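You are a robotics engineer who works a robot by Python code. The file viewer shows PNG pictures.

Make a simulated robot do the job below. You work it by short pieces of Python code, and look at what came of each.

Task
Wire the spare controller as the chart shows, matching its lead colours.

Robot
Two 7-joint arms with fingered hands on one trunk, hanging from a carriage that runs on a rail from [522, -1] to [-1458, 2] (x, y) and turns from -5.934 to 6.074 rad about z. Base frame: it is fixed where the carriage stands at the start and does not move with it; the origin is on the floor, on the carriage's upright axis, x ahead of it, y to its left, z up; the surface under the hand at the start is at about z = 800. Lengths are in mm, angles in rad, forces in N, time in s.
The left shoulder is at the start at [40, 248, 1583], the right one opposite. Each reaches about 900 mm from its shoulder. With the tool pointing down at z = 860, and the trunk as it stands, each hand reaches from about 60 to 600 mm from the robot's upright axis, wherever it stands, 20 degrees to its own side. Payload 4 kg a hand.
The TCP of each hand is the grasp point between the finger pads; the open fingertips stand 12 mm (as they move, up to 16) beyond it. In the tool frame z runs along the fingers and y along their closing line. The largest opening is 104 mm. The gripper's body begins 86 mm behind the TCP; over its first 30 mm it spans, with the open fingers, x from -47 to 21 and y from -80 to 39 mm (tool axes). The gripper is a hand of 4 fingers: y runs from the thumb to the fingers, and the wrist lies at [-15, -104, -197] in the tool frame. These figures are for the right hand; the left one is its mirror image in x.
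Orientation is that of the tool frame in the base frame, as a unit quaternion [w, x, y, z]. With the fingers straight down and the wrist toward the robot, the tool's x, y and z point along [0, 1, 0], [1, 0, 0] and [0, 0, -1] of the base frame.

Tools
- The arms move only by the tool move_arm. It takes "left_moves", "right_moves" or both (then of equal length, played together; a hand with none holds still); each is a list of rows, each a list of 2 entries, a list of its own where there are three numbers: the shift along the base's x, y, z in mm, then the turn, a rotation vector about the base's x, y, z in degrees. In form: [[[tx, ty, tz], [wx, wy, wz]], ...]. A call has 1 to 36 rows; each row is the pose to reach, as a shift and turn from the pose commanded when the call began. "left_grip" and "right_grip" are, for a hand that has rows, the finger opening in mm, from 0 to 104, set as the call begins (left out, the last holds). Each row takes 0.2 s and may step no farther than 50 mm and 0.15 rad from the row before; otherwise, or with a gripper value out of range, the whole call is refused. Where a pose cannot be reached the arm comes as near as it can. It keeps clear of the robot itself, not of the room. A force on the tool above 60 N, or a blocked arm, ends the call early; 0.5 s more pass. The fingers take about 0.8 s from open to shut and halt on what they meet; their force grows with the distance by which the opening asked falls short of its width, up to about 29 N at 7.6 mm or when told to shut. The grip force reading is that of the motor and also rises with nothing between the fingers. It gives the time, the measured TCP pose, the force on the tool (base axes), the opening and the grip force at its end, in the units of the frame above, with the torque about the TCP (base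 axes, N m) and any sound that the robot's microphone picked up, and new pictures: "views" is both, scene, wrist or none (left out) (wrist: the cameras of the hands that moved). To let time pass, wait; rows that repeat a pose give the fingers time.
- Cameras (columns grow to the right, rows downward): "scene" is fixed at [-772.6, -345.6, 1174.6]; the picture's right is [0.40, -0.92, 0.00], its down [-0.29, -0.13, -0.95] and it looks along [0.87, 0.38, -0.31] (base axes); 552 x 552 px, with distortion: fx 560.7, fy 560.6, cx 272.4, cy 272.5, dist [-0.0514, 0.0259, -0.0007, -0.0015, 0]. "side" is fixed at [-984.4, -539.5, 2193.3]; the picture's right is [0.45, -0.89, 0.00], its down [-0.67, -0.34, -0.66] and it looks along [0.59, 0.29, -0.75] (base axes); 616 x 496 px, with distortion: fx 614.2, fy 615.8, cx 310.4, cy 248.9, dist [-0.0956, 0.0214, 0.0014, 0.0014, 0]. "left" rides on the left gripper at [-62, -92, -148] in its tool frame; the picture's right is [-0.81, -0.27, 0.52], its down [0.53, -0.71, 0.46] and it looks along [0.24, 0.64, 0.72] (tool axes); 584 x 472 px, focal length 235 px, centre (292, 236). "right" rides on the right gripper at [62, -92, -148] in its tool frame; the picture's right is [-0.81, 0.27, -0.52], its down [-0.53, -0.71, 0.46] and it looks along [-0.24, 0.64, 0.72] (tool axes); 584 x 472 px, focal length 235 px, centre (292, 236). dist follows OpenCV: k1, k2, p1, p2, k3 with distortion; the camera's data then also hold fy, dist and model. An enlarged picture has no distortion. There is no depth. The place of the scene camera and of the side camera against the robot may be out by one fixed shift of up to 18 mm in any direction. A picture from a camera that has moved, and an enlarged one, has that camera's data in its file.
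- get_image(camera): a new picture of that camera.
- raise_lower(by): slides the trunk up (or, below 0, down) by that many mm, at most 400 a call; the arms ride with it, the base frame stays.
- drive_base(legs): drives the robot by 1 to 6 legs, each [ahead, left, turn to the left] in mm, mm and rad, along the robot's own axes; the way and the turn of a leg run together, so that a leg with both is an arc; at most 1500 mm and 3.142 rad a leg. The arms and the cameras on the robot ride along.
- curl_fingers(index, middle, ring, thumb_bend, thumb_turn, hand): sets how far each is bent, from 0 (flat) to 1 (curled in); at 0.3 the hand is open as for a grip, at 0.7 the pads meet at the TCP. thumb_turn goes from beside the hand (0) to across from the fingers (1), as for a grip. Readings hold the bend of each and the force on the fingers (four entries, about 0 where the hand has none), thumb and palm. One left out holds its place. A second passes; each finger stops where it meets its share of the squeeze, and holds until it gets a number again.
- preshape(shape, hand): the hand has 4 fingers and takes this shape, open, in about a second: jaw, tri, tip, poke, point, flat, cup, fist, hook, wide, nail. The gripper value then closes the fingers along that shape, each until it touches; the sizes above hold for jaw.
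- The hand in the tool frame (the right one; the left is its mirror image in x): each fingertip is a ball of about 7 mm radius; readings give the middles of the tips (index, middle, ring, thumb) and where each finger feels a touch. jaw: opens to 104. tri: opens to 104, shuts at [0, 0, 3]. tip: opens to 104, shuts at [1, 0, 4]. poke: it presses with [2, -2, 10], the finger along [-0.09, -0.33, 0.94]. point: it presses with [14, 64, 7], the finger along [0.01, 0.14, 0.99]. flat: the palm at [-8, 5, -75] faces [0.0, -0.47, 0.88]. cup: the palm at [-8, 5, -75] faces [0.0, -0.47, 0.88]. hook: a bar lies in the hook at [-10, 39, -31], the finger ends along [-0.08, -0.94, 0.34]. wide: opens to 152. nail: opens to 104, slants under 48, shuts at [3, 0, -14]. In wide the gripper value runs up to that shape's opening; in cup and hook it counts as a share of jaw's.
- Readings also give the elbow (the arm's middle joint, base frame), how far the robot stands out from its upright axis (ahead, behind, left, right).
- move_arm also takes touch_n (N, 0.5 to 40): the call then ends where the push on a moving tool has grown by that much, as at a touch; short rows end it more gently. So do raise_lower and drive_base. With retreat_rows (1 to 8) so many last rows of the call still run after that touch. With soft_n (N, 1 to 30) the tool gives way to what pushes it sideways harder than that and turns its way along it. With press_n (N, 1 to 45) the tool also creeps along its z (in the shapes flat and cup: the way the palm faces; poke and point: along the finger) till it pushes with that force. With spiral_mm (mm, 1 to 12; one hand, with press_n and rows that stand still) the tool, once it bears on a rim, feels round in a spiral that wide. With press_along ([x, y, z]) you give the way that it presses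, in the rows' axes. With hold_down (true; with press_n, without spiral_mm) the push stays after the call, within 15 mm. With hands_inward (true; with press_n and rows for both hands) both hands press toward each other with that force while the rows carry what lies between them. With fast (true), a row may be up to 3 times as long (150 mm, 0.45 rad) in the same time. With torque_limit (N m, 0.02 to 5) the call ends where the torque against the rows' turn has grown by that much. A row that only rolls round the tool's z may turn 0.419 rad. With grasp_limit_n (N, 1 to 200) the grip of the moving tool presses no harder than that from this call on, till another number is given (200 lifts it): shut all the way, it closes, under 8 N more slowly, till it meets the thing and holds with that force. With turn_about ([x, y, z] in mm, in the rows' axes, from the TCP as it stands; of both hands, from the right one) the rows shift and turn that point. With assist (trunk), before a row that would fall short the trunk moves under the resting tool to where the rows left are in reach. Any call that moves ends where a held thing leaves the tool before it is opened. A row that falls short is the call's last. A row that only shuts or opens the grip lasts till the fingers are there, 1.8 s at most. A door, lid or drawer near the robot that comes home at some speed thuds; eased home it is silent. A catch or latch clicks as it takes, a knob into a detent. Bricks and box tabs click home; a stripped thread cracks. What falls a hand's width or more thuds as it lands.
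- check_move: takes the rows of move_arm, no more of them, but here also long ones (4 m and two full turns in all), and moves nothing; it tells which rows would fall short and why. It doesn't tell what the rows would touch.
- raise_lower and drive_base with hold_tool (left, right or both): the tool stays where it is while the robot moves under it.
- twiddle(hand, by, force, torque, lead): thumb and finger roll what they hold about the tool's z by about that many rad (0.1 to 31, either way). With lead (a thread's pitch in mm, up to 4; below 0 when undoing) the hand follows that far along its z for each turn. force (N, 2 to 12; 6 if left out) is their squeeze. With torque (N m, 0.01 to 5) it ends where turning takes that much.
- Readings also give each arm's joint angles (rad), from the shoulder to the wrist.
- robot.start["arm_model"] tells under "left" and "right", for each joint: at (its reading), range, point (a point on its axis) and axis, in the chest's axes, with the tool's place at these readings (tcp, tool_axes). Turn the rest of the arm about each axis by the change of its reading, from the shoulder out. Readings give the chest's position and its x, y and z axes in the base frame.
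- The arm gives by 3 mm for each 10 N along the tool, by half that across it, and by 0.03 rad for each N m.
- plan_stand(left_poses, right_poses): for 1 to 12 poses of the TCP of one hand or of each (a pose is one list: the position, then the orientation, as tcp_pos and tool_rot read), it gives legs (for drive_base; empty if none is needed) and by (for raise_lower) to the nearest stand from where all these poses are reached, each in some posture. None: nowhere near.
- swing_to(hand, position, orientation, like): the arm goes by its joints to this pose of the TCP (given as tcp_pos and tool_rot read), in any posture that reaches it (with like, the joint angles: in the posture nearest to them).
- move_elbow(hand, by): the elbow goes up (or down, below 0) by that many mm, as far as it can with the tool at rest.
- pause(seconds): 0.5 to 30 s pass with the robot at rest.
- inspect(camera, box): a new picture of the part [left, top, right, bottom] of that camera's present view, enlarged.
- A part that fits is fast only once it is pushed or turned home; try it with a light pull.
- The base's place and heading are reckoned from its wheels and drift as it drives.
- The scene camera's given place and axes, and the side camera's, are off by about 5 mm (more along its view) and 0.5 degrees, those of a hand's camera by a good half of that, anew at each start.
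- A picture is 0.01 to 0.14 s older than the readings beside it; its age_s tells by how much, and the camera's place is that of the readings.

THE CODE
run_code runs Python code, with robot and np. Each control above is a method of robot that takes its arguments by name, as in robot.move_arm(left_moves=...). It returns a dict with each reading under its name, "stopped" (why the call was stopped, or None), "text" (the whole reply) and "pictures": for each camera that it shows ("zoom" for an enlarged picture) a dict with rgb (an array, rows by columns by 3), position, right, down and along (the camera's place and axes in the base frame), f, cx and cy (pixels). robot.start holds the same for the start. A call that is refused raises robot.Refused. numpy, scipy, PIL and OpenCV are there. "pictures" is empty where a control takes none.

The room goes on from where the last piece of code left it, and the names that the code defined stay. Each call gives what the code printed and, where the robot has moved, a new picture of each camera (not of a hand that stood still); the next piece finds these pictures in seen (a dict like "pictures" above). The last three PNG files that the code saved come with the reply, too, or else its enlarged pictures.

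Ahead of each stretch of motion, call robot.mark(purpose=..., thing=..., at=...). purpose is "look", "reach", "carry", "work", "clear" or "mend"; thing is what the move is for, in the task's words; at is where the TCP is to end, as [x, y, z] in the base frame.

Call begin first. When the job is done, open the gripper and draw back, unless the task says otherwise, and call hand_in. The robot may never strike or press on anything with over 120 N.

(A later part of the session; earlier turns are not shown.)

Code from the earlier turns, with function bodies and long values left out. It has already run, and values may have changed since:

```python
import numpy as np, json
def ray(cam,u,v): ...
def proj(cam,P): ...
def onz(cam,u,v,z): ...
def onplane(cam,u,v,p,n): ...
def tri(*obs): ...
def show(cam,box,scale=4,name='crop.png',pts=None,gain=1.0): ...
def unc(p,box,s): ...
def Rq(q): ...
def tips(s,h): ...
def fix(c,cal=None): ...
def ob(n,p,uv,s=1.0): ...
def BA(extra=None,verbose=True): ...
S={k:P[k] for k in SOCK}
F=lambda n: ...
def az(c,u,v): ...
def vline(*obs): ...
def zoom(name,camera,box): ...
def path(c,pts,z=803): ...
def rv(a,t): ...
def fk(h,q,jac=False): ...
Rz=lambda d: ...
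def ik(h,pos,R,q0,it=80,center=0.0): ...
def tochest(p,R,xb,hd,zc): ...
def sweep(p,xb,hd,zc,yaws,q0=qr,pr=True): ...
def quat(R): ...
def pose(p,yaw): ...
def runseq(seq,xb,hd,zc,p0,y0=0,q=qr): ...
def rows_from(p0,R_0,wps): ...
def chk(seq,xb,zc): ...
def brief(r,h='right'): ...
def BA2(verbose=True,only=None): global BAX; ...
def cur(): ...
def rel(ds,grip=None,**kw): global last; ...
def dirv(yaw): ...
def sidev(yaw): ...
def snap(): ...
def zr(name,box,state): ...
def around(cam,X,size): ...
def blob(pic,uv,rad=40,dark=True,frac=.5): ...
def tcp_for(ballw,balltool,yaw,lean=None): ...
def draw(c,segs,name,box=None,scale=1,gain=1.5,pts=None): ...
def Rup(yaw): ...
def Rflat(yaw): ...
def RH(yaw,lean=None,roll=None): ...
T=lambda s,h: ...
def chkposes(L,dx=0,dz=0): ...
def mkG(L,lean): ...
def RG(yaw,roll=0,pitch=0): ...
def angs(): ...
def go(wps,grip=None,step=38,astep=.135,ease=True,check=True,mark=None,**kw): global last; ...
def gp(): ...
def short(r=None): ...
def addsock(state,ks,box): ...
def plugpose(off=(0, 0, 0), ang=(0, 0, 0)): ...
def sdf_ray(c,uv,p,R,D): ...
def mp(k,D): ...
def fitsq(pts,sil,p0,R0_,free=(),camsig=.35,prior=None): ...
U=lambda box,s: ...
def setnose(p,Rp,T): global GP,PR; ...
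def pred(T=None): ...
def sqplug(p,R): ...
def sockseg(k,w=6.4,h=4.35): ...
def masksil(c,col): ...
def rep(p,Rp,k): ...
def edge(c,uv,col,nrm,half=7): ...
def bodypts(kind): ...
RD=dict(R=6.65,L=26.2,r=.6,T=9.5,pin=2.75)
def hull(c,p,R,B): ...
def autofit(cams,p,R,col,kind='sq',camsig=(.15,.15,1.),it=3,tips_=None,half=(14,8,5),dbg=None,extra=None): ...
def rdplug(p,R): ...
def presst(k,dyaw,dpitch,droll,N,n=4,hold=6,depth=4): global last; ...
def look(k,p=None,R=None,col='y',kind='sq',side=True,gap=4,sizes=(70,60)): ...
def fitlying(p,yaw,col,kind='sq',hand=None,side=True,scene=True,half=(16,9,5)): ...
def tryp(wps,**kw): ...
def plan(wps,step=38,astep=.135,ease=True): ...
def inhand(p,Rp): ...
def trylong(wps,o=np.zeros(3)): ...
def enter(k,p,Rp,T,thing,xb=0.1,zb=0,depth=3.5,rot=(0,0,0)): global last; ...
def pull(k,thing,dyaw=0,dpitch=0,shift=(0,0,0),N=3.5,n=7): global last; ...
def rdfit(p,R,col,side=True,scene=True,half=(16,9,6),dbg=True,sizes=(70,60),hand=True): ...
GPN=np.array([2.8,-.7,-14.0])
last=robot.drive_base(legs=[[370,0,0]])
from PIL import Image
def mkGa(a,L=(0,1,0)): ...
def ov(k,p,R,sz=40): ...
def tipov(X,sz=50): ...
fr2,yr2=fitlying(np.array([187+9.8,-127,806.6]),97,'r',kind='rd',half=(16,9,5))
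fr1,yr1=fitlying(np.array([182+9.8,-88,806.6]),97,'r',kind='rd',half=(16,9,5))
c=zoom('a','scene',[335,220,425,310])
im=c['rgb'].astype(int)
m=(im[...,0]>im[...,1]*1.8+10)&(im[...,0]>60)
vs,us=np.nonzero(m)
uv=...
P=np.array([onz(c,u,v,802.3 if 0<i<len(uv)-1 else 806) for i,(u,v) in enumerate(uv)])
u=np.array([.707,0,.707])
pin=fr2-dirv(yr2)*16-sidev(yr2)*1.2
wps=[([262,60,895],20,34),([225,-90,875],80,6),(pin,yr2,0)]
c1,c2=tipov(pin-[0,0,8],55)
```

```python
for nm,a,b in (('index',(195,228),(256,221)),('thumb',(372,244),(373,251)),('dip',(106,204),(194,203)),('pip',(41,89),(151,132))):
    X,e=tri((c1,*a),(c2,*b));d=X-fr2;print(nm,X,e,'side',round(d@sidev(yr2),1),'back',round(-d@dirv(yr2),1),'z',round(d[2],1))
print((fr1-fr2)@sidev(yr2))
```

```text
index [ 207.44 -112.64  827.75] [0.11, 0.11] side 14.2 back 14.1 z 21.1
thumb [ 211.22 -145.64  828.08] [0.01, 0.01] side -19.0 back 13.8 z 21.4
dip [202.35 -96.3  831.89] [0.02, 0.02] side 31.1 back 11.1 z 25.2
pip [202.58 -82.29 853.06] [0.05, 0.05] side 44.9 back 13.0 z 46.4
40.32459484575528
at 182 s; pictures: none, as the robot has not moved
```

```python
d=-dirv(yr2)*2-sidev(yr2)*.6
robot.mark(purpose='reach',thing='red lead, outer plug',at=(cur()[0]+d+[0,0,-19.5]).round(1).tolist())
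rel([d*.6+[0,0,-7],d+[0,0,-14],d+[0,0,-17.5]]);short()
rel([[0,0,0]]*3,press_n=3.5,press_along=[0,0,-1]);short();print(last['right_touch'])
c1,c2=tipov(pin-[0,0,14],50)
```

```text
t 182.9 stop None GP [ 211.55 -127.57  810.34] ang [96.75  0.01 -0.24] F [-1.1, 0.0, 0.1] T [0.02, -0.02, 0.01] 
  fing [0.0, 0.1, 0.1, 0.0, 0.0, 0.1] bend [0.72, 0.93, 0.95, 0.5, 1.0] tips [2.5, 16.9, -13.7] [2.8, -16.2, -15.6] world [ 209.84 -110.05  810.65] [ 213.55 -142.99  811.33] q [0.452, 0.827, -2.105, 1.78, 0.065, -0.164, 0.25]
t 183.9 stop None GP [ 212.45 -129.94  808.44] ang [96.76  0.13 -0.23] F [0.5, -1.1, 5.0] T [-0.1, -0.04, 0.01] 
  fing [0.0, 0.0, 0.1, 0.0, 4.8, 0.0] bend [0.72, 0.93, 0.95, 0.5, 1.0] tips [2.5, 16.9, -13.7] [3.0, -16.2, -16.2] world [ 210.74 -112.42  808.72] [ 214.36 -145.4   810.09] q [0.447, 0.824, -2.101, 1.772, 0.065, -0.161, 0.251]
[None, None, None, [-1.9, -18.6, -8.4]]
at 184 s; pictures: scene, right, side, a.png, b.png
```

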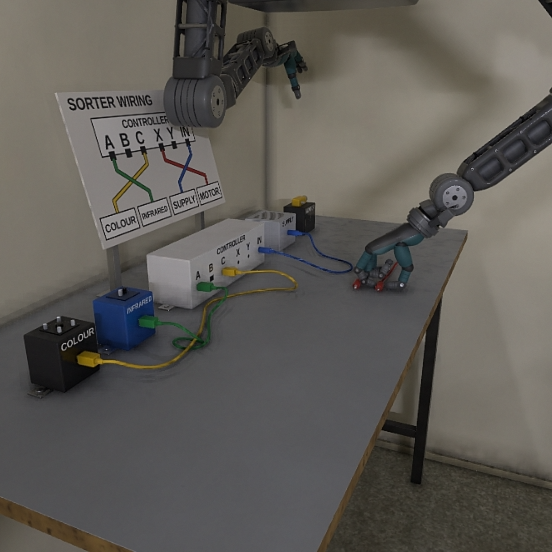

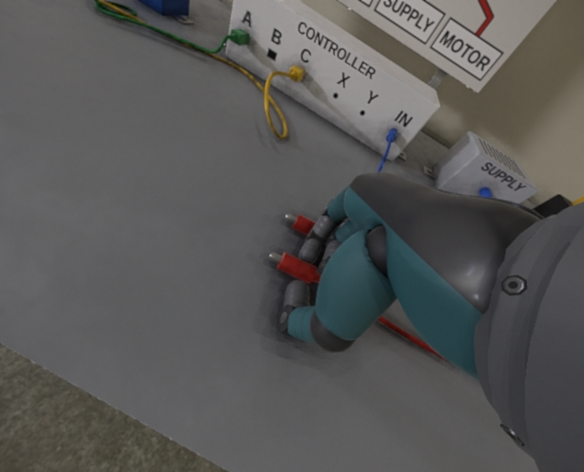

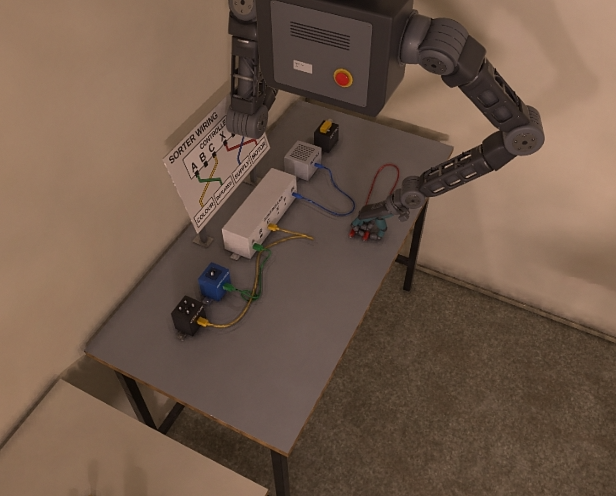

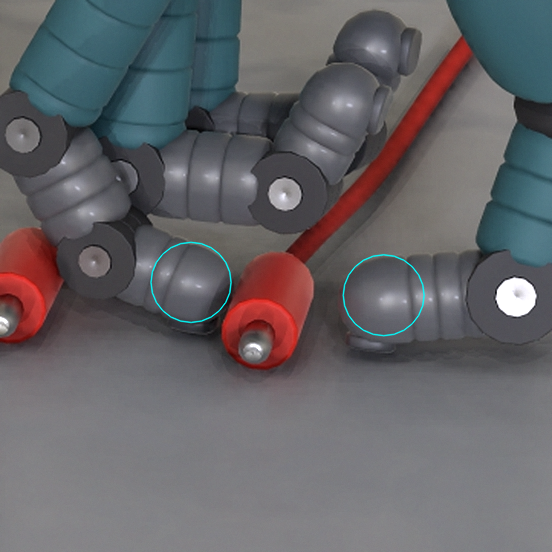

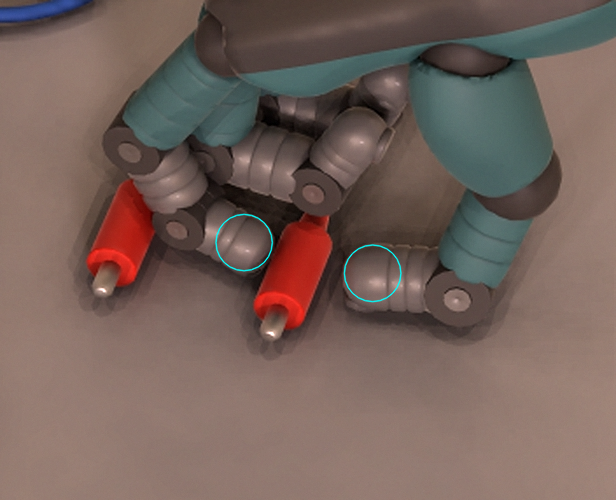

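```python
robot.mark(purpose='reach',thing='red lead, outer plug',at=cur()[0].round(1).tolist())
rel([[0,0,0]]*2,grip=0,grasp_limit_n=6,press_n=3.5,press_along=[0,0,-1]);short();print(last['right_touch'])
if min(last['right_finger forces'][0],last['right_finger forces'][4])>2.5:
    robot.mark(purpose='carry',thing='red lead plug to MOTOR',at=(cur()[0]+[0,0,14]).round(1).tolist())
    rel([[0,0,3],[0,0,8],[0,0,14]],grip=0,grasp_limit_n=18);short();print(last['right_touch'])
    p,R=rdfit(fr2+[0,-2,13],Rup(yr2),'r',half=(16,9,5));p0,R0=cur();print(p,R[:,0],'tool',R0.T@(p-p0),R0.T@R[:,0])
```

```text
t 185.2 stop None GP [ 212.08 -129.47  807.44] ang [96.64  0.01 -0.11] F [0.3, 0.1, 2.4] T [-0.02, 0.01, -0.05] 
  fing [3.1, 0.0, 0.0, 0.0, 3.7, 0.0] bend [0.74, 0.97, 0.99, 0.5, 1.0] tips [3.8, 11.4, -12.8] [2.2, -12.2, -16.4] world [ 209.58 -117.54  806.88] [ 214.34 -140.87  809.26] q [0.447, 0.824, -2.101, 1.772, 0.065, -0.161, 0.25]
[[4.4, 5.6, -12.8], None, None, [3.1, -7.7, -13.8]]
t 186.2 stop None GP [ 212.78 -127.97  819.44] ang [96.64  0.01 -0.11] F [-0.5, -1.0, 0.2] T [0.0, -0.01, 0.02] 
  fing [6.7, 0.0, 0.0, 0.1, 6.5, 0.1] bend [0.74, 1.0, 1.0, 0.5, 1.0] tips [3.4, 10.0, -14.2] [3.1, -12.2, -16.5] world [ 211.06 -117.41  820.14] [ 214.18 -139.47  821.52] q [0.468, 0.848, -2.114, 1.824, 0.07, -0.185, 0.244]
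[[2.9, 6.0, -13.9], None, None, [3.1, -7.0, -14.4]]
edge pts [48, 44, 44] cost 15.6 shifts [[-0.01, 0.02, -0.01], [0.01, -0.02, -0.0], [-0.19, 0.01, 0.49]] sd [0.34 0.14 0.25] [0.58 0.19 0.21]
[ 195.62 -132.41  819.29] [-0.99 -0.15 -0.  ] tool [ 20.07  -3.25 -10.94] [ 0.98 -0.04  0.17]
at 186 s; pictures: scene, right, side, fit.png
```

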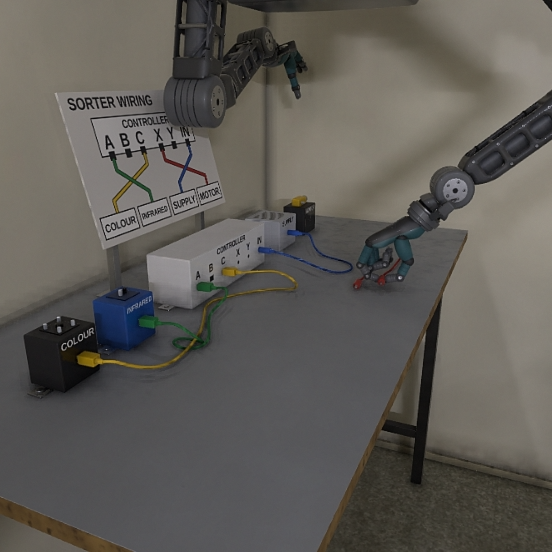

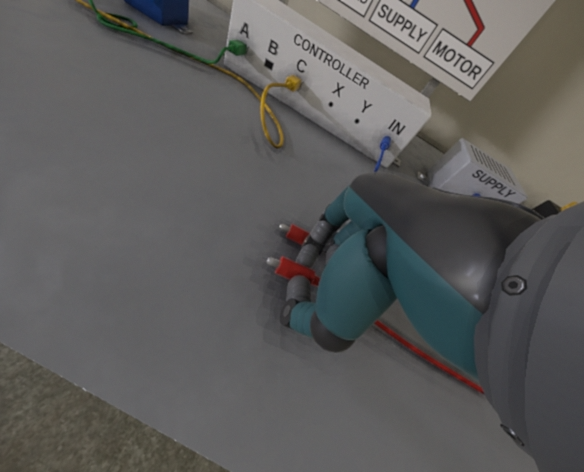

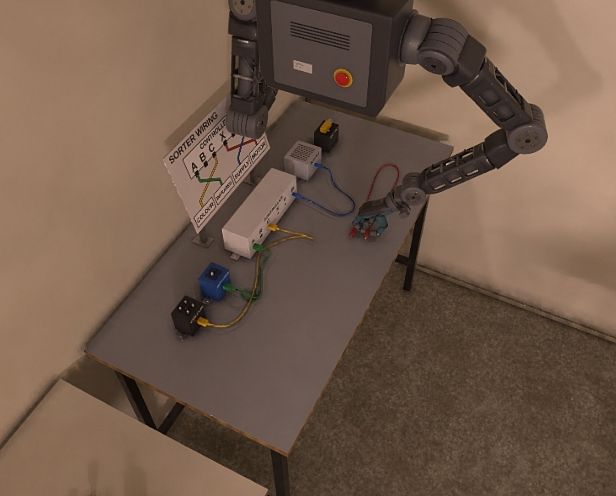

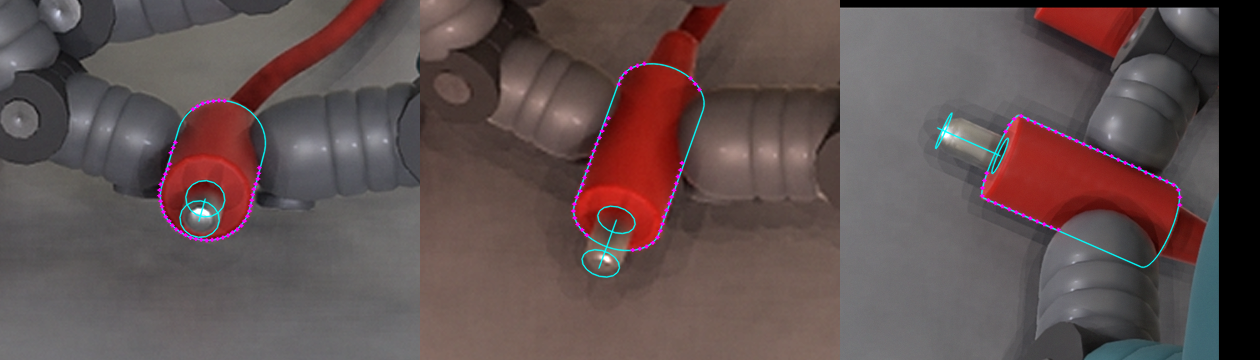

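```python
G=mkGa(R0.T@R[:,0],[0,26,1.0]);setnose(p,R,RD['T']);print(gp(),angs())
wps=[([205,-122,868],94,3),([350,-10,940],52,22),([500,70,895],18,38),(S['MOT']+[-5,-34,12],4,44),(S['MOT']+[0,-7,0.5],0,45)]
go(wps,step=34,mark=('carry','red lead plug to MOTOR'));short()
p,R=pred(RD['T']);print(p,R[:,0]);p,R=rdfit(p,R,'r',half=(16,9,5));p,R=rdfit(p,R,'r',half=(10,7,5));rep(p,R,'MOT');print('tip',p+R[:,0]*RD['T']-S['MOT'])
ov('MOT',p,R)
```

```text
[ 185.94 -133.88  819.28] [98.64  0.02 -0.03]
t 190.2 stop None GP [550.91 134.75 837.65] ang [ 0.35 45.32  0.15] F [-1.3, -0.6, 0.3] T [0.01, 0.01, 0.0] 
  fing [8.8, 0.0, 0.0, 0.0, 8.5, 0.1] bend [0.74, 1.0, 1.0, 0.5, 1.0] tips [3.4, 10.0, -14.2] [3.1, -12.2, -16.5] world [560.48 107.51 829.27] [545.79 107.61 846.08] q [0.522, -0.019, -1.292, 1.012, 0.674, -1.185, 1.15]
[550.97 124.95 837.62] [-0.01  1.    0.  ]
edge pts [50, 40, 34] cost 18.5 shifts [[-0.01, 0.04, -0.01], [0.03, -0.03, 0.01], [-0.61, -1.41, -0.06]] sd [0.39 0.18 0.23] [0.57 0.25 0.17]
edge pts [50, 40, 36] cost 17.4 shifts [[-0.01, 0.04, -0.01], [0.02, -0.02, 0.01], [-0.57, -1.34, -0.04]] sd [0.38 0.18 0.23] [0.57 0.25 0.17]
front [553.29 125.08 836.07] nose end [553.4  137.92 836.25] at face [0.81 0.   0.03] gap 18.47 yaw -0.5 pitch 0.8 wide axis tilt 44.5
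tip [ 0.74 -8.67 -0.1 ]
at 190 s; pictures: scene, right, side, fit.png, a.png, b.png
```

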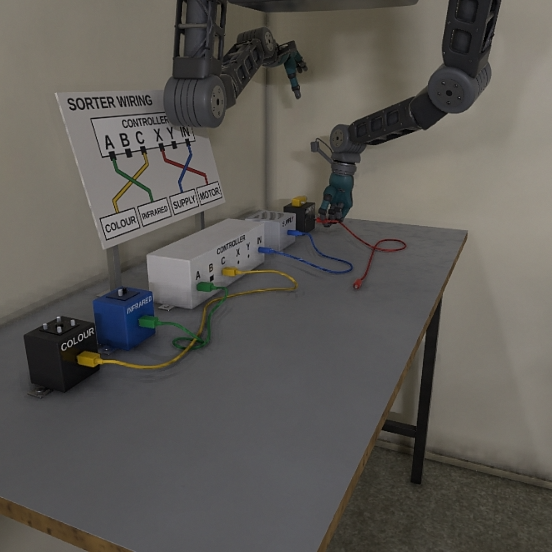

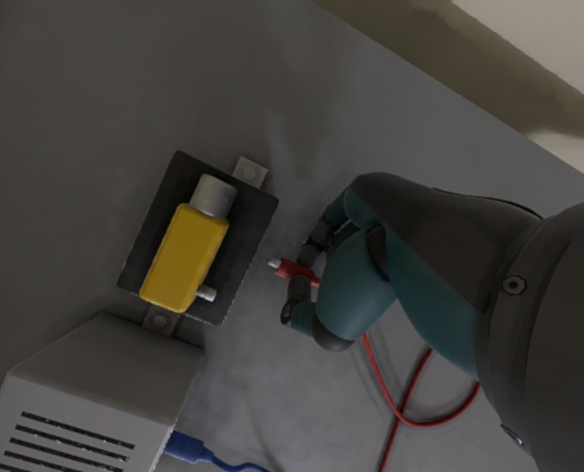

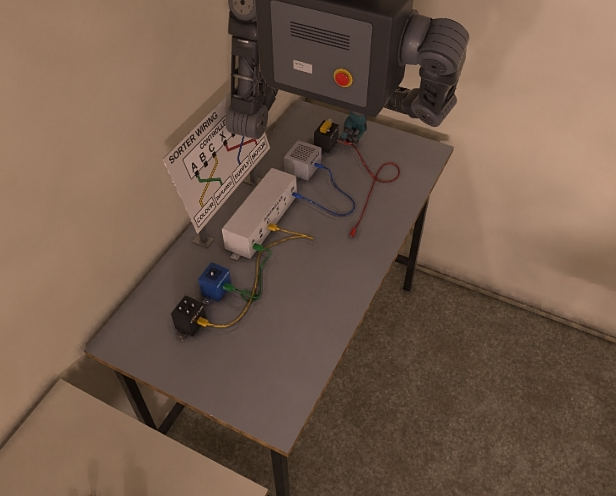

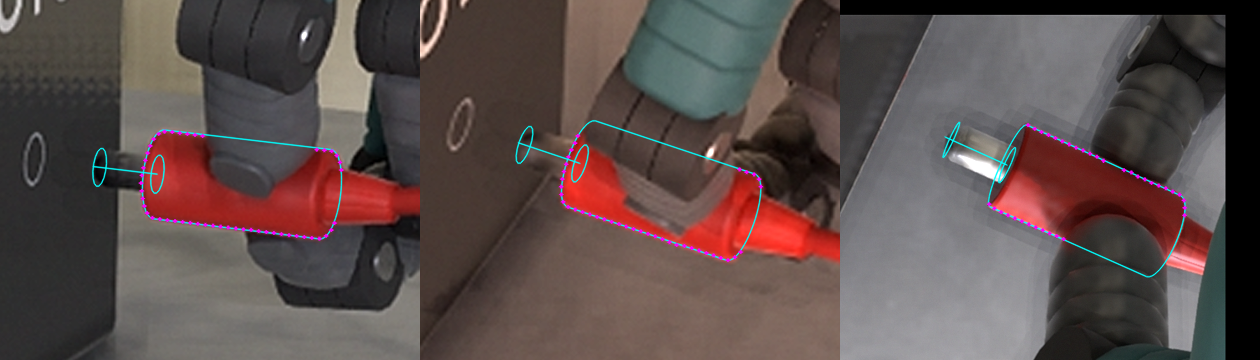

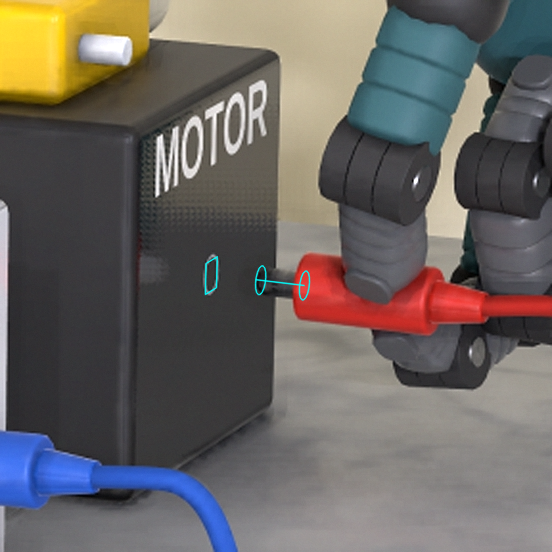

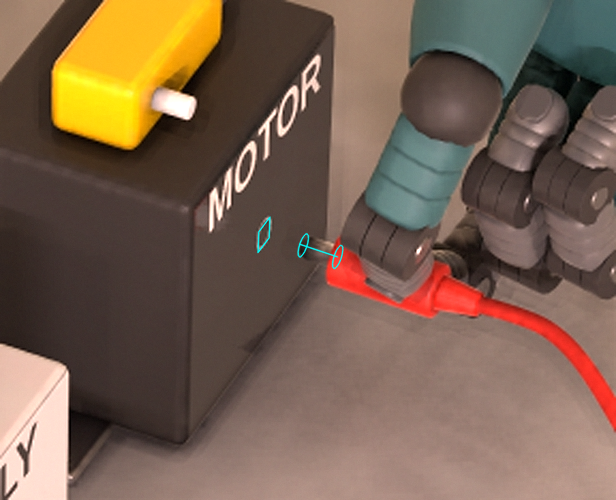

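```python
setnose(p,R,RD['T'])
enter('MOT',p,R,RD['T'],'red lead plug into MOTOR',xb=0.1,zb=0.1,depth=6.5,rot=(-1,0,.4))
p,R=pred(RD['T']);p,R=rdfit(p,R,'r',half=(14,7,5));rep(p,R,'MOT');print('tip',p+R[:,0]*RD['T']-S['MOT'])
```

```text
shift [-0.64  8.67  0.2 ]
t 191.9 stop None GP [553.06 148.02 835.67] ang [ 0.64 44.92 -0.89] F [0.0, -3.5, 0.1] T [0.05, 0.02, -0.03] 
  fing [9.5, 0.0, 0.0, 0.0, 9.6, 0.1] bend [0.74, 1.0, 1.0, 0.5, 1.0] tips [3.4, 10.0, -14.2] [2.2, -12.1, -15.8] world [560.35 120.56 829.29] [545.02 120.11 845.33] q [0.625, -0.056, -1.47, 0.949, 0.81, -1.124, 1.227]
edge pts [49, 38, 30] cost 18.8 shifts [[0.02, -0.08, -0.02], [-0.01, 0.1, 0.03], [-0.8, -1.23, -0.48]] sd [0.4  0.2  0.23] [0.57 0.26 0.16]
front [552.88 137.38 836.14] nose end [552.76 150.21 836.47] at face [ 0.19  0.   -0.01] gap 6.17 yaw 0.5 pitch 1.5 wide axis tilt 44.9
tip [0.16 3.62 0.09]
at 192 s; pictures: scene, right, side, fit.png
```

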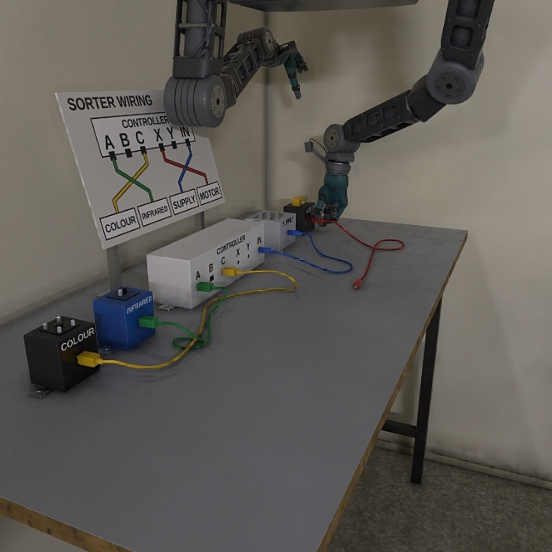

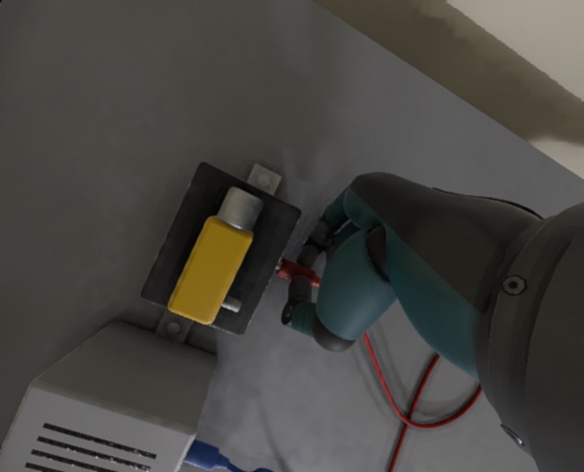

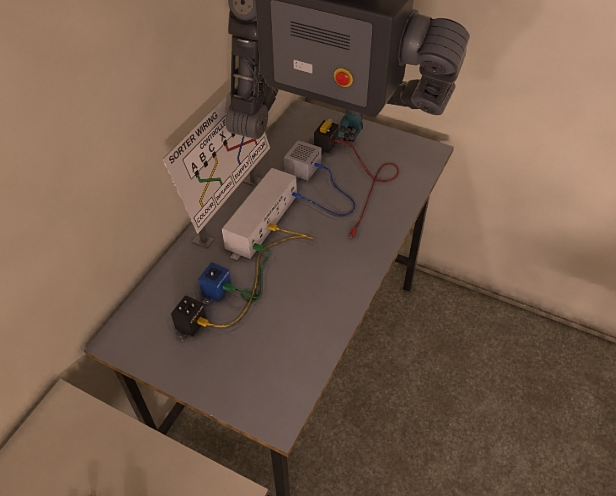

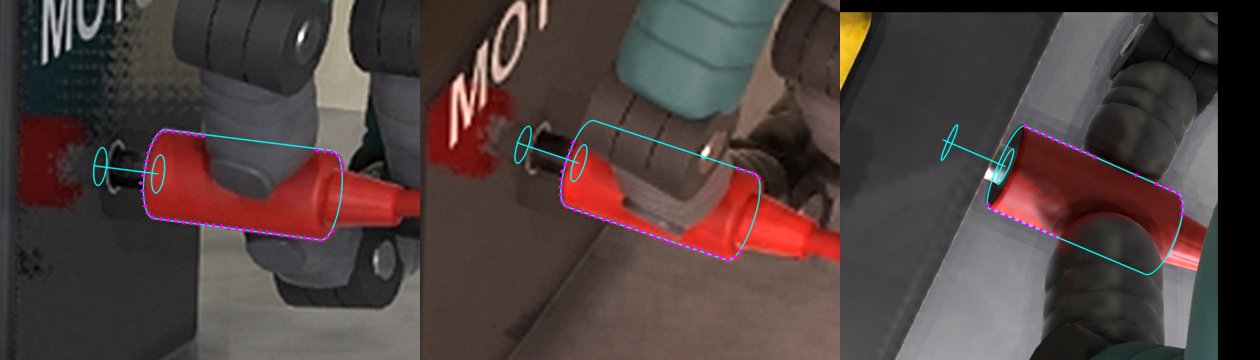

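```python
robot.mark(purpose='work',thing='press red plug home in MOTOR',at=(cur()[0]+[0,6.5,0]).round(1).tolist())
presst('MOT',-1.5,-4,0,15,n=5,hold=5,depth=3)
snapd='snap' in last['text']
p,R=rdfit(S['MOT']+[0,-1,0],R,'r',half=(14,9,5),hand=False);rep(p,R,'MOT');Image.open('fit.png').save('fit2.png')
if snapd:
    pull('MOT','red plug in MOTOR',1.5,3,shift=(0,0,-1.5))
    p,R=rdfit(S['MOT']+[0,0,0],R,'r',half=(12,8,5),hand=False);rep(p,R,'MOT')
```

```text
t 194.1 stop None GP [553.82 156.71 834.58] ang [-1.13 44.83 -5.33] F [-2.0, -13.3, 1.3] T [0.12, -0.04, -0.09] 
  fing [15.6, 0.0, 0.0, 0.0, 16.6, 0.1] bend [0.75, 1.0, 1.0, 0.5, 1.0] tips [3.4, 10.0, -14.2] [1.2, -11.7, -16.2] world [560.26 128.63 830.35] [545.33 128.81 846.37] q [0.637, -0.138, -1.482, 0.86, 0.782, -1.18, 1.279] heard: snap
edge pts [37, 33] cost 12.6 shifts [[-0.01, 0.05, 0.02], [0.01, -0.04, -0.02]] sd [0.43 0.2  0.25] [0.57 0.65 0.26]
front [553.12 144.05 836.44] nose end [552.79 156.88 836.54] at face [0.5  0.   0.13] gap -0.5 yaw 1.4 pitch 0.4 wide axis tilt 44.9
t 195.7 stop None GP [552.52 153.39 837.14] ang [ 0.8  45.13 -1.7 ] F [0.1, 4.8, 0.7] T [-0.01, 0.02, 0.06] 
  fing [16.3, 0.1, 0.0, 0.1, 16.5, 0.0] bend [0.75, 1.0, 1.0, 0.5, 1.0] tips [3.7, 9.7, -13.7] [4.7, -10.4, -16.6] world [559.35 126.25 830.97] [546.7  127.86 846.81] q [0.623, -0.075, -1.466, 0.934, 0.799, -1.143, 1.227]
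edge pts [37, 34] cost 12.5 shifts [[0.01, -0.01, 0.0], [-0.01, 0.01, -0.0]] sd [0.43 0.2  0.25] [0.57 0.63 0.27]
front [552.77 144.01 836.57] nose end [553.18 156.84 836.23] at face [0.13 0.   0.27] gap -0.46 yaw -1.8 pitch -1.5 wide axis tilt 44.9
at 196 s; pictures: scene, right, side, fit2.png, fit.png
```

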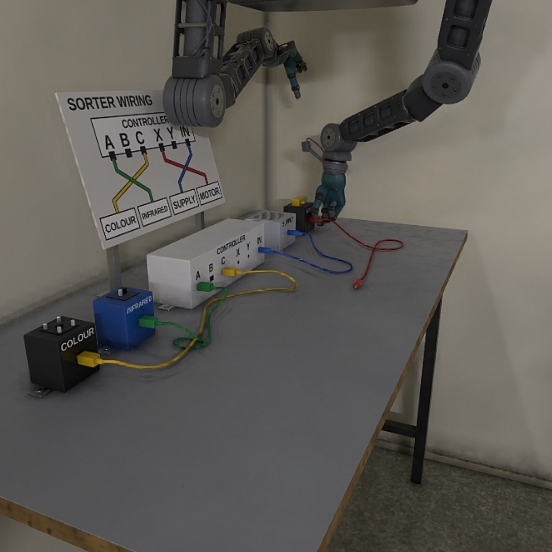

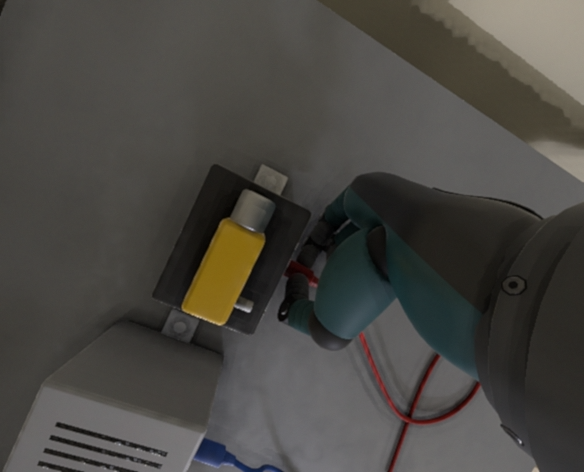

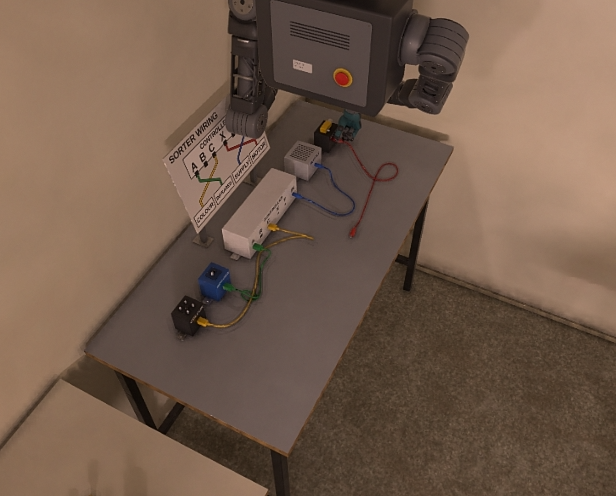

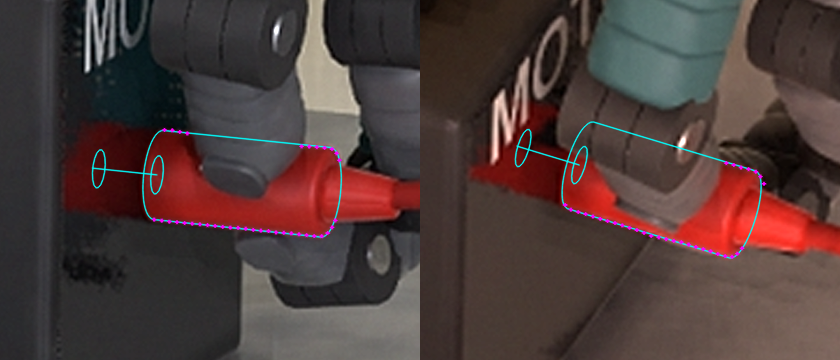

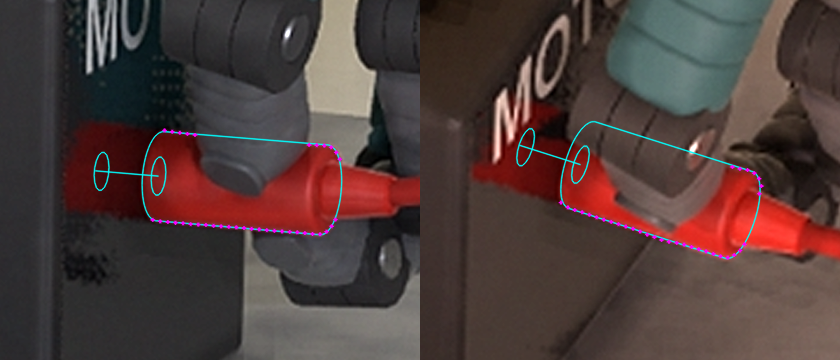

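```python
fr1,yr1=fitlying(fr1,yr1,'r',kind='rd',half=(16,9,5));fr1,yr1=fitlying(fr1,yr1,'r',kind='rd',half=(10,7,5))
c=zoom('b','side',[270,140,420,261]);draw(c,[],'b.png')
im=c['rgb'].astype(int);m=(im[...,2]>im[...,0]*1.5+5)&(im[...,2]>50)
vs,us=np.nonzero(m);P=np.array([onz(c,u,v,802.5) for u,v in zip(us[::3],vs[::3])]);d=P-fr1
q=np.c_[-d@dirv(yr1),d@sidev(yr1)];print(q[np.argsort(np.linalg.norm(q-[30,30],axis=1))[:3]])
```

```text
edge pts [57, 58] cost 9.2 shifts [[-0.02, 0.1, 0.01], [0.02, -0.09, -0.02]] sd [0.35 0.18 0.26] [0.57 0.13 0.19]
front [189.97 -86.53 806.65] yaw 96.0 pitch -0.4 roll 0.0
edge pts [60, 58] cost 8.1 shifts [[-0.01, 0.06, 0.01], [0.01, -0.06, -0.02]] sd [0.35 0.16 0.26] [0.57 0.13 0.19]
front [189.95 -86.5  806.67] yaw 96.2 pitch -0.3 roll 0.1
[[77.69 50.16]
 [76.87 52.33]
 [79.25 49.05]]
at 196 s; pictures: fit.png, b.png
```

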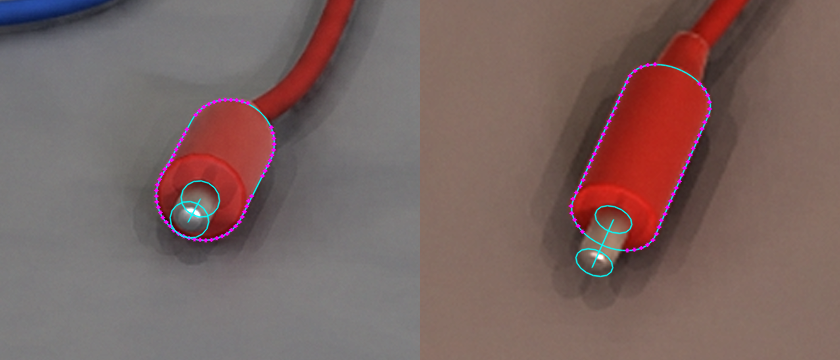

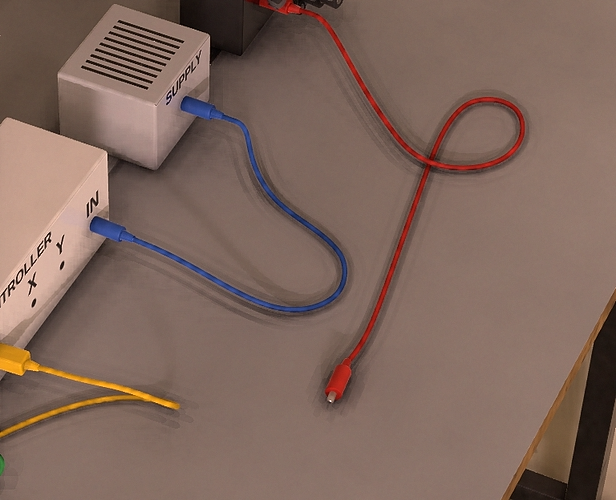

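```python
u=np.array([.707,0,.707])
robot.mark(purpose='clear',thing='red plug in MOTOR',at=(cur()[0]+u*30+[0,-10,6]).round(1).tolist())
rel([[0,0,0],[0,0,0],u*4+[0,-1,0],u*14+[0,-4,0],u*30+[0,-10,6]],grip=17.5);short()
G=mkG([0,26,1.0],10);GP=np.array(GPN,float)
pin=fr1-dirv(yr1)*16;pin[2]=827
wps=[([510,60,910],20,34),([290,-60,885],78,6),(pin,yr1,0)]
go(wps,mark=('reach','red lead, free plug'));short()
print('target',pin);c1,c2=tipov(pin-[0,0,8],55)
```

```text
t 197.8 stop None GP [573.67 139.9  861.94] ang [ 0.62 44.97 -1.95] F [-0.4, 0.5, 0.2] T [-0.01, -0.02, -0.01] 
  fing [0.1, 0.0, 0.0, 0.0, 0.1, 0.0] bend [0.72, 0.93, 0.95, 0.5, 1.0] tips [3.1, 15.8, -12.6] [2.7, -17.0, -14.5] world [584.1  111.93 850.94] [561.25 113.12 874.51] q [0.681, -0.017, -1.464, 1.025, 0.846, -1.197, 1.237]
t 201.6 stop None GP [206.3  -84.88 827.34] ang [95.94 -0.04  0.  ] F [0.0, 0.6, 0.2] T [-0.01, 0.01, 0.0] 
  fing [0.1, 0.0, 0.0, 0.0, 0.0, 0.2] bend [0.72, 0.93, 0.95, 0.5, 1.0] tips [3.1, 15.8, -12.6] [2.7, -17.0, -14.5] world [204.16 -68.47 826.65] [ 208.06 -101.09  827.18] q [0.522, 0.719, -2.194, 1.836, -0.134, -0.286, 0.555]
target [205.85 -84.78 827.  ]
at 202 s; pictures: scene, right, side, a.png, b.png
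```

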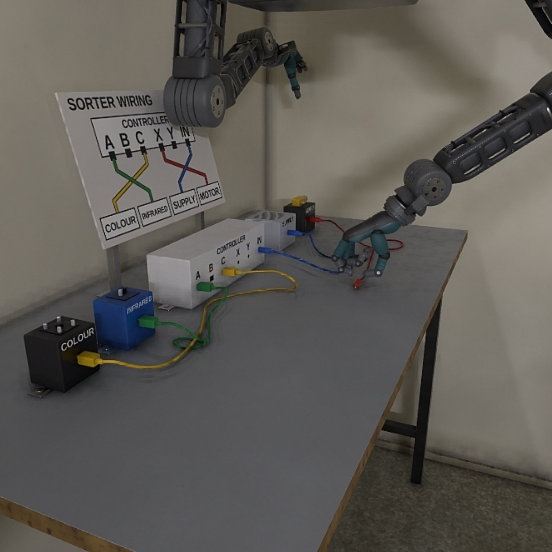

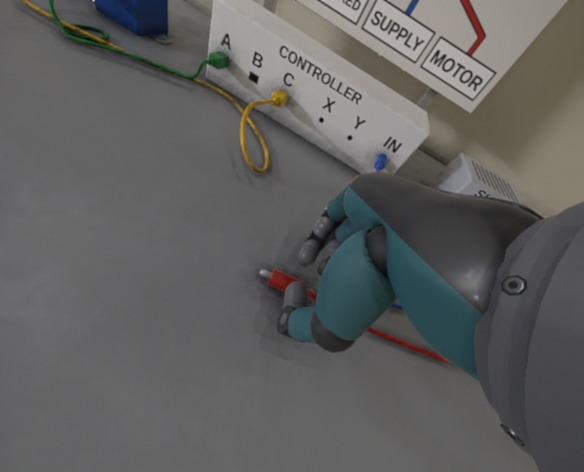

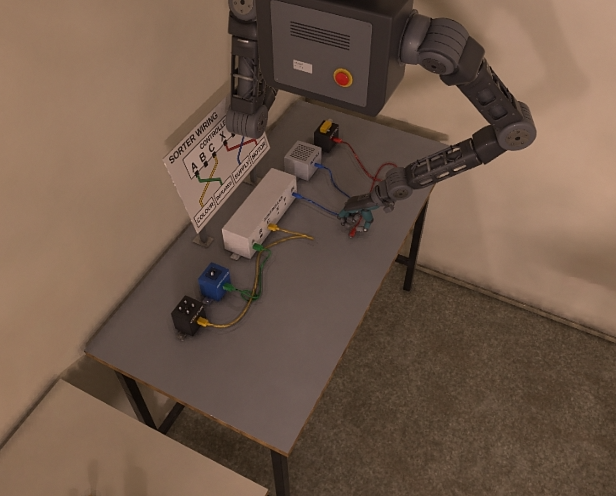

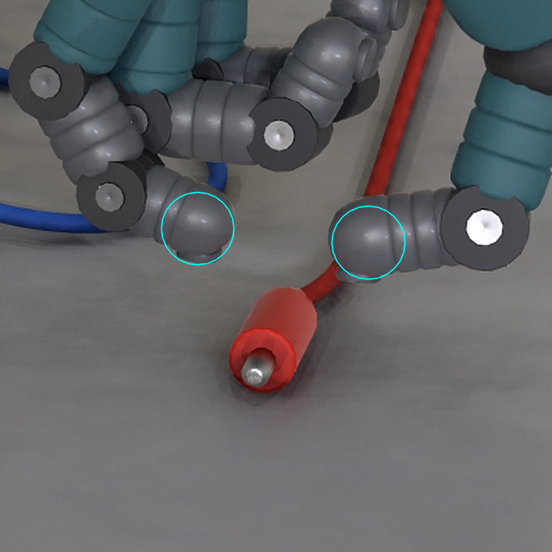

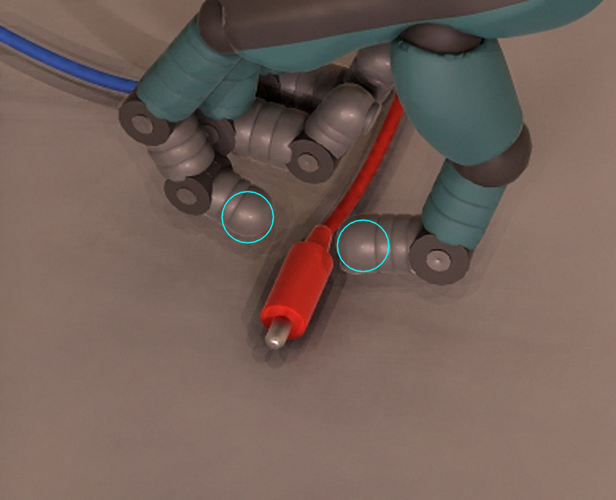

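```python
robot.mark(purpose='reach',thing='red lead, free plug',at=(cur()[0]+[0,0,-19.5]).round(1).tolist())
rel([[0,0,-7],[0,0,-14],[0,0,-18]]);short()
rel([[0,0,0]]*3,press_n=3.5,press_along=[0,0,-1]);short();print(last['right_touch'])
if last['right_contact_force'][2]>2 and gp()[2]<811:
    rel([[0,0,0]]*2,grip=0,grasp_limit_n=6,press_n=3.5,press_along=[0,0,-1]);short();print(last['right_touch'])
    if min(last['right_finger forces'][0],last['right_finger forces'][4])>2.5:
        robot.mark(purpose='carry',thing='red lead plug to X',at=(cur()[0]+[0,0,14]).round(1).tolist())
        rel([[0,0,3],[0,0,8],[0,0,14]],grip=0,grasp_limit_n=18);short();print(last['right_touch'])
        p,R=rdfit(fr1+[0,-1,13],Rup(yr1),'r',half=(16,9,5));p0,R0=cur();print(p,R[:,0],'tool',R0.T@(p-p0),R0.T@R[:,0])
```

```text
t 202.6 stop None GP [206.76 -84.36 809.64] ang [96.42  0.01  0.23] F [-0.4, 0.6, -0.8] T [0.0, -0.02, -0.02] 
  fing [0.0, 0.1, 0.0, 0.1, 0.0, 0.0] bend [0.72, 0.93, 0.95, 0.5, 1.0] tips [3.1, 15.8, -12.6] [2.7, -17.0, -14.5] world [204.49 -67.97 808.93] [ 208.66 -100.55  809.5 ] q [0.497, 0.689, -2.18, 1.763, -0.136, -0.246, 0.557]
t 203.4 stop None GP [206.26 -85.53 808.04] ang [96.43  0.13  0.24] F [0.4, -1.7, 4.5] T [-0.01, -0.03, -0.01] 
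  fing [0.0, 0.0, 0.0, 0.0, 4.2, 0.1] bend [0.72, 0.93, 0.95, 0.5, 1.0] tips [3.1, 15.8, -12.6] [2.7, -17.0, -14.5] world [203.98 -69.14 807.3 ] [ 208.16 -101.73  807.93] q [0.494, 0.686, -2.176, 1.756, -0.136, -0.243, 0.557]
[None, None, None, [-2.2, -18.8, -8.4]]
t 205.0 stop None GP [207.11 -85.32 806.23] ang [96.39 -0.2  -0.02] F [0.2, -1.4, 3.4] T [-0.01, 0.02, -0.04] 
  fing [5.5, 0.0, 0.1, 0.0, 6.8, 0.0] bend [0.74, 0.99, 1.0, 0.5, 1.0] tips [3.5, 10.1, -14.4] [3.0, -13.5, -16.5] world [205.36 -74.67 807.19] [208.69 -98.11 808.2 ] q [0.49, 0.686, -2.175, 1.751, -0.138, -0.239, 0.557]
[[4.1, 6.0, -12.8], None, None, [1.8, -9.1, -14.4]]
t 206.0 stop None GP [206.01 -85.22 819.03] ang [96.39 -0.2  -0.02] F [0.0, -0.1, -0.3] T [-0.02, 0.02, -0.02] 
  fing [15.7, 0.1, 0.0, 0.0, 15.1, 0.1] bend [0.75, 1.0, 1.0, 0.5, 1.0] tips [3.4, 8.6, -13.1] [2.2, -12.4, -16.1] world [204.29 -76.02 818.63] [208.19 -96.82 820.51] q [0.515, 0.705, -2.192, 1.805, -0.126, -0.267, 0.548]
[[2.8, 4.6, -12.4], None, None, [1.8, -6.6, -14.1]]
edge pts [50, 43, 43] cost 22.0 shifts [[-0.01, 0.02, -0.02], [0.03, -0.04, 0.01], [-1.07, 0.8, 1.64]] sd [0.37 0.16 0.27] [0.61 0.19 0.2 ]
[190.61 -88.47 818.79] [-0.99 -0.16 -0.  ] tool [ 18.18  -2.33 -11.12] [ 0.98 -0.06  0.17]
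at 206 s; pictures: scene, right, side, fit.png
```

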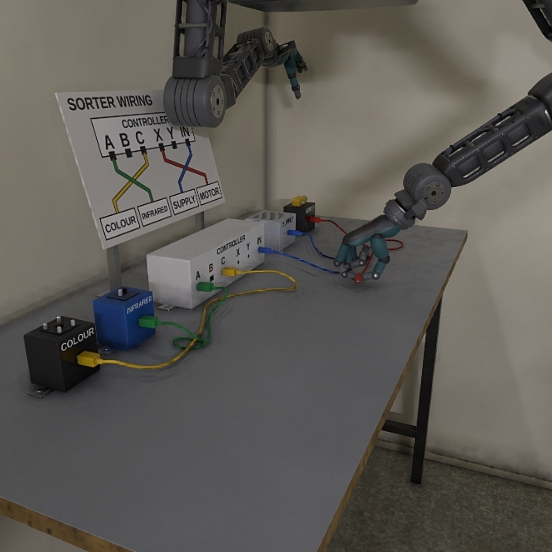

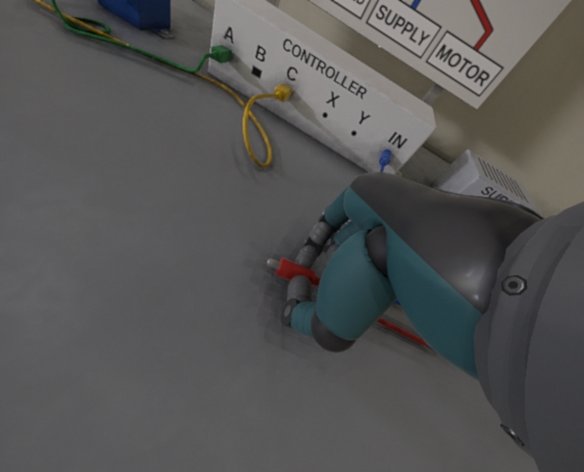

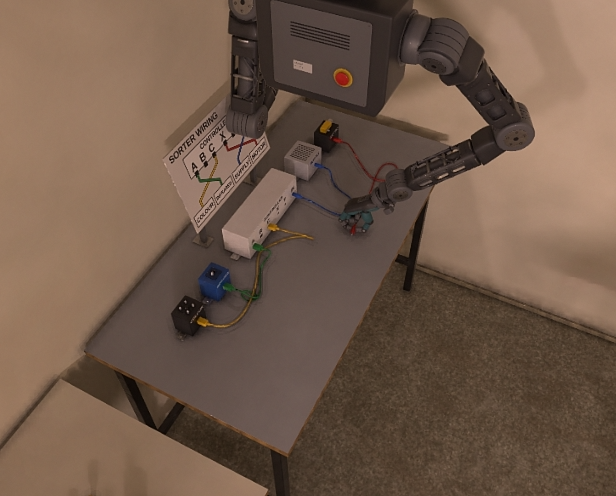

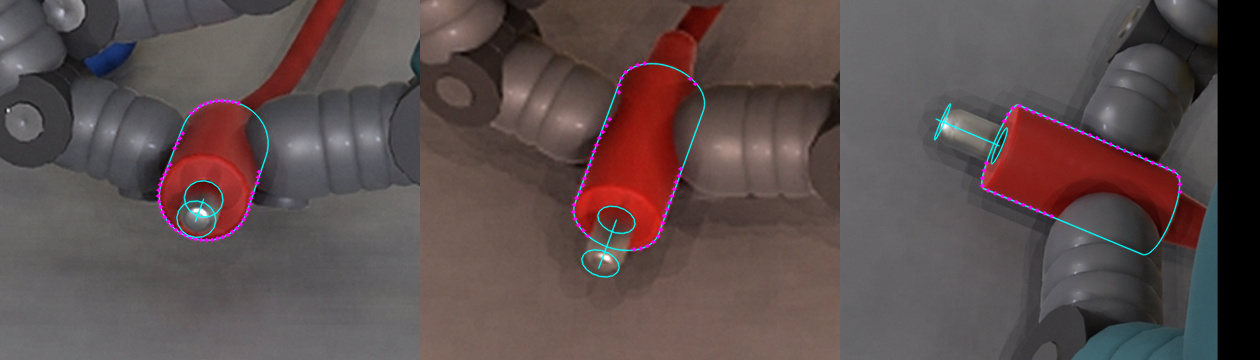

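```python
G=mkGa(R0.T@R[:,0],[0,26,1.0]);setnose(p,R,RD['T']);print(gp(),angs())
wps=[([172,-80,862],93,3),([150,25,885],46,20),(S['X']+[-1,-38,15],7,33),(S['X']+[0,-7,0.5],0,35)]
go(wps,step=32,mark=('carry','red lead plug to X'));short()
p,R=pred(RD['T']);print(p,R[:,0]);p,R=rdfit(p,R,'r',half=(16,9,5));p,R=rdfit(p,R,'r',half=(10,7,5));rep(p,R,'X');print('tip',p+R[:,0]*RD['T']-S['X'])
ov('X',p,R,50)
```

```text
[180.94 -90.05 818.76] [99.27 -0.19 -0.19]
t 209.7 stop None GP [148.59 137.9  836.67] ang [ 0.09 35.29 -0.07] F [0.1, 0.7, 0.3] T [0.0, -0.01, 0.01] 
  fing [15.4, 0.0, 0.0, 0.1, 15.2, 0.0] bend [0.75, 1.0, 1.0, 0.5, 1.0] tips [4.3, 8.9, -14.0] [2.2, -12.4, -16.1] world [157.57 113.32 831.36] [140.57 112.09 844.48] q [-0.305, 0.159, -1.501, 1.532, -0.384, -1.257, 1.735]
[148.6  128.1  836.68] [-0.  1. -0.]
edge pts [45, 16, 40] cost 15.8 shifts [[0.01, 0.0, 0.0], [0.0, 0.02, 0.0], [-0.45, -1.51, -0.38]] sd [0.34 0.2  0.25] [0.57 0.3  0.21]
edge pts [45, 17, 40] cost 15.6 shifts [[0.01, -0.0, -0.0], [-0.0, 0.02, 0.0], [-0.34, -1.35, -0.03]] sd [0.34 0.2  0.25] [0.57 0.3  0.21]
front [148.49 129.   836.42] nose end [148.37 141.84 836.58] at face [0.35 0.   0.32] gap 14.99 yaw 0.6 pitch 0.7 wide axis tilt 54.3
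tip [ 0.4  -5.19  0.26]
at 210 s; pictures: scene, right, side, fit.png, a.png, b.png
```

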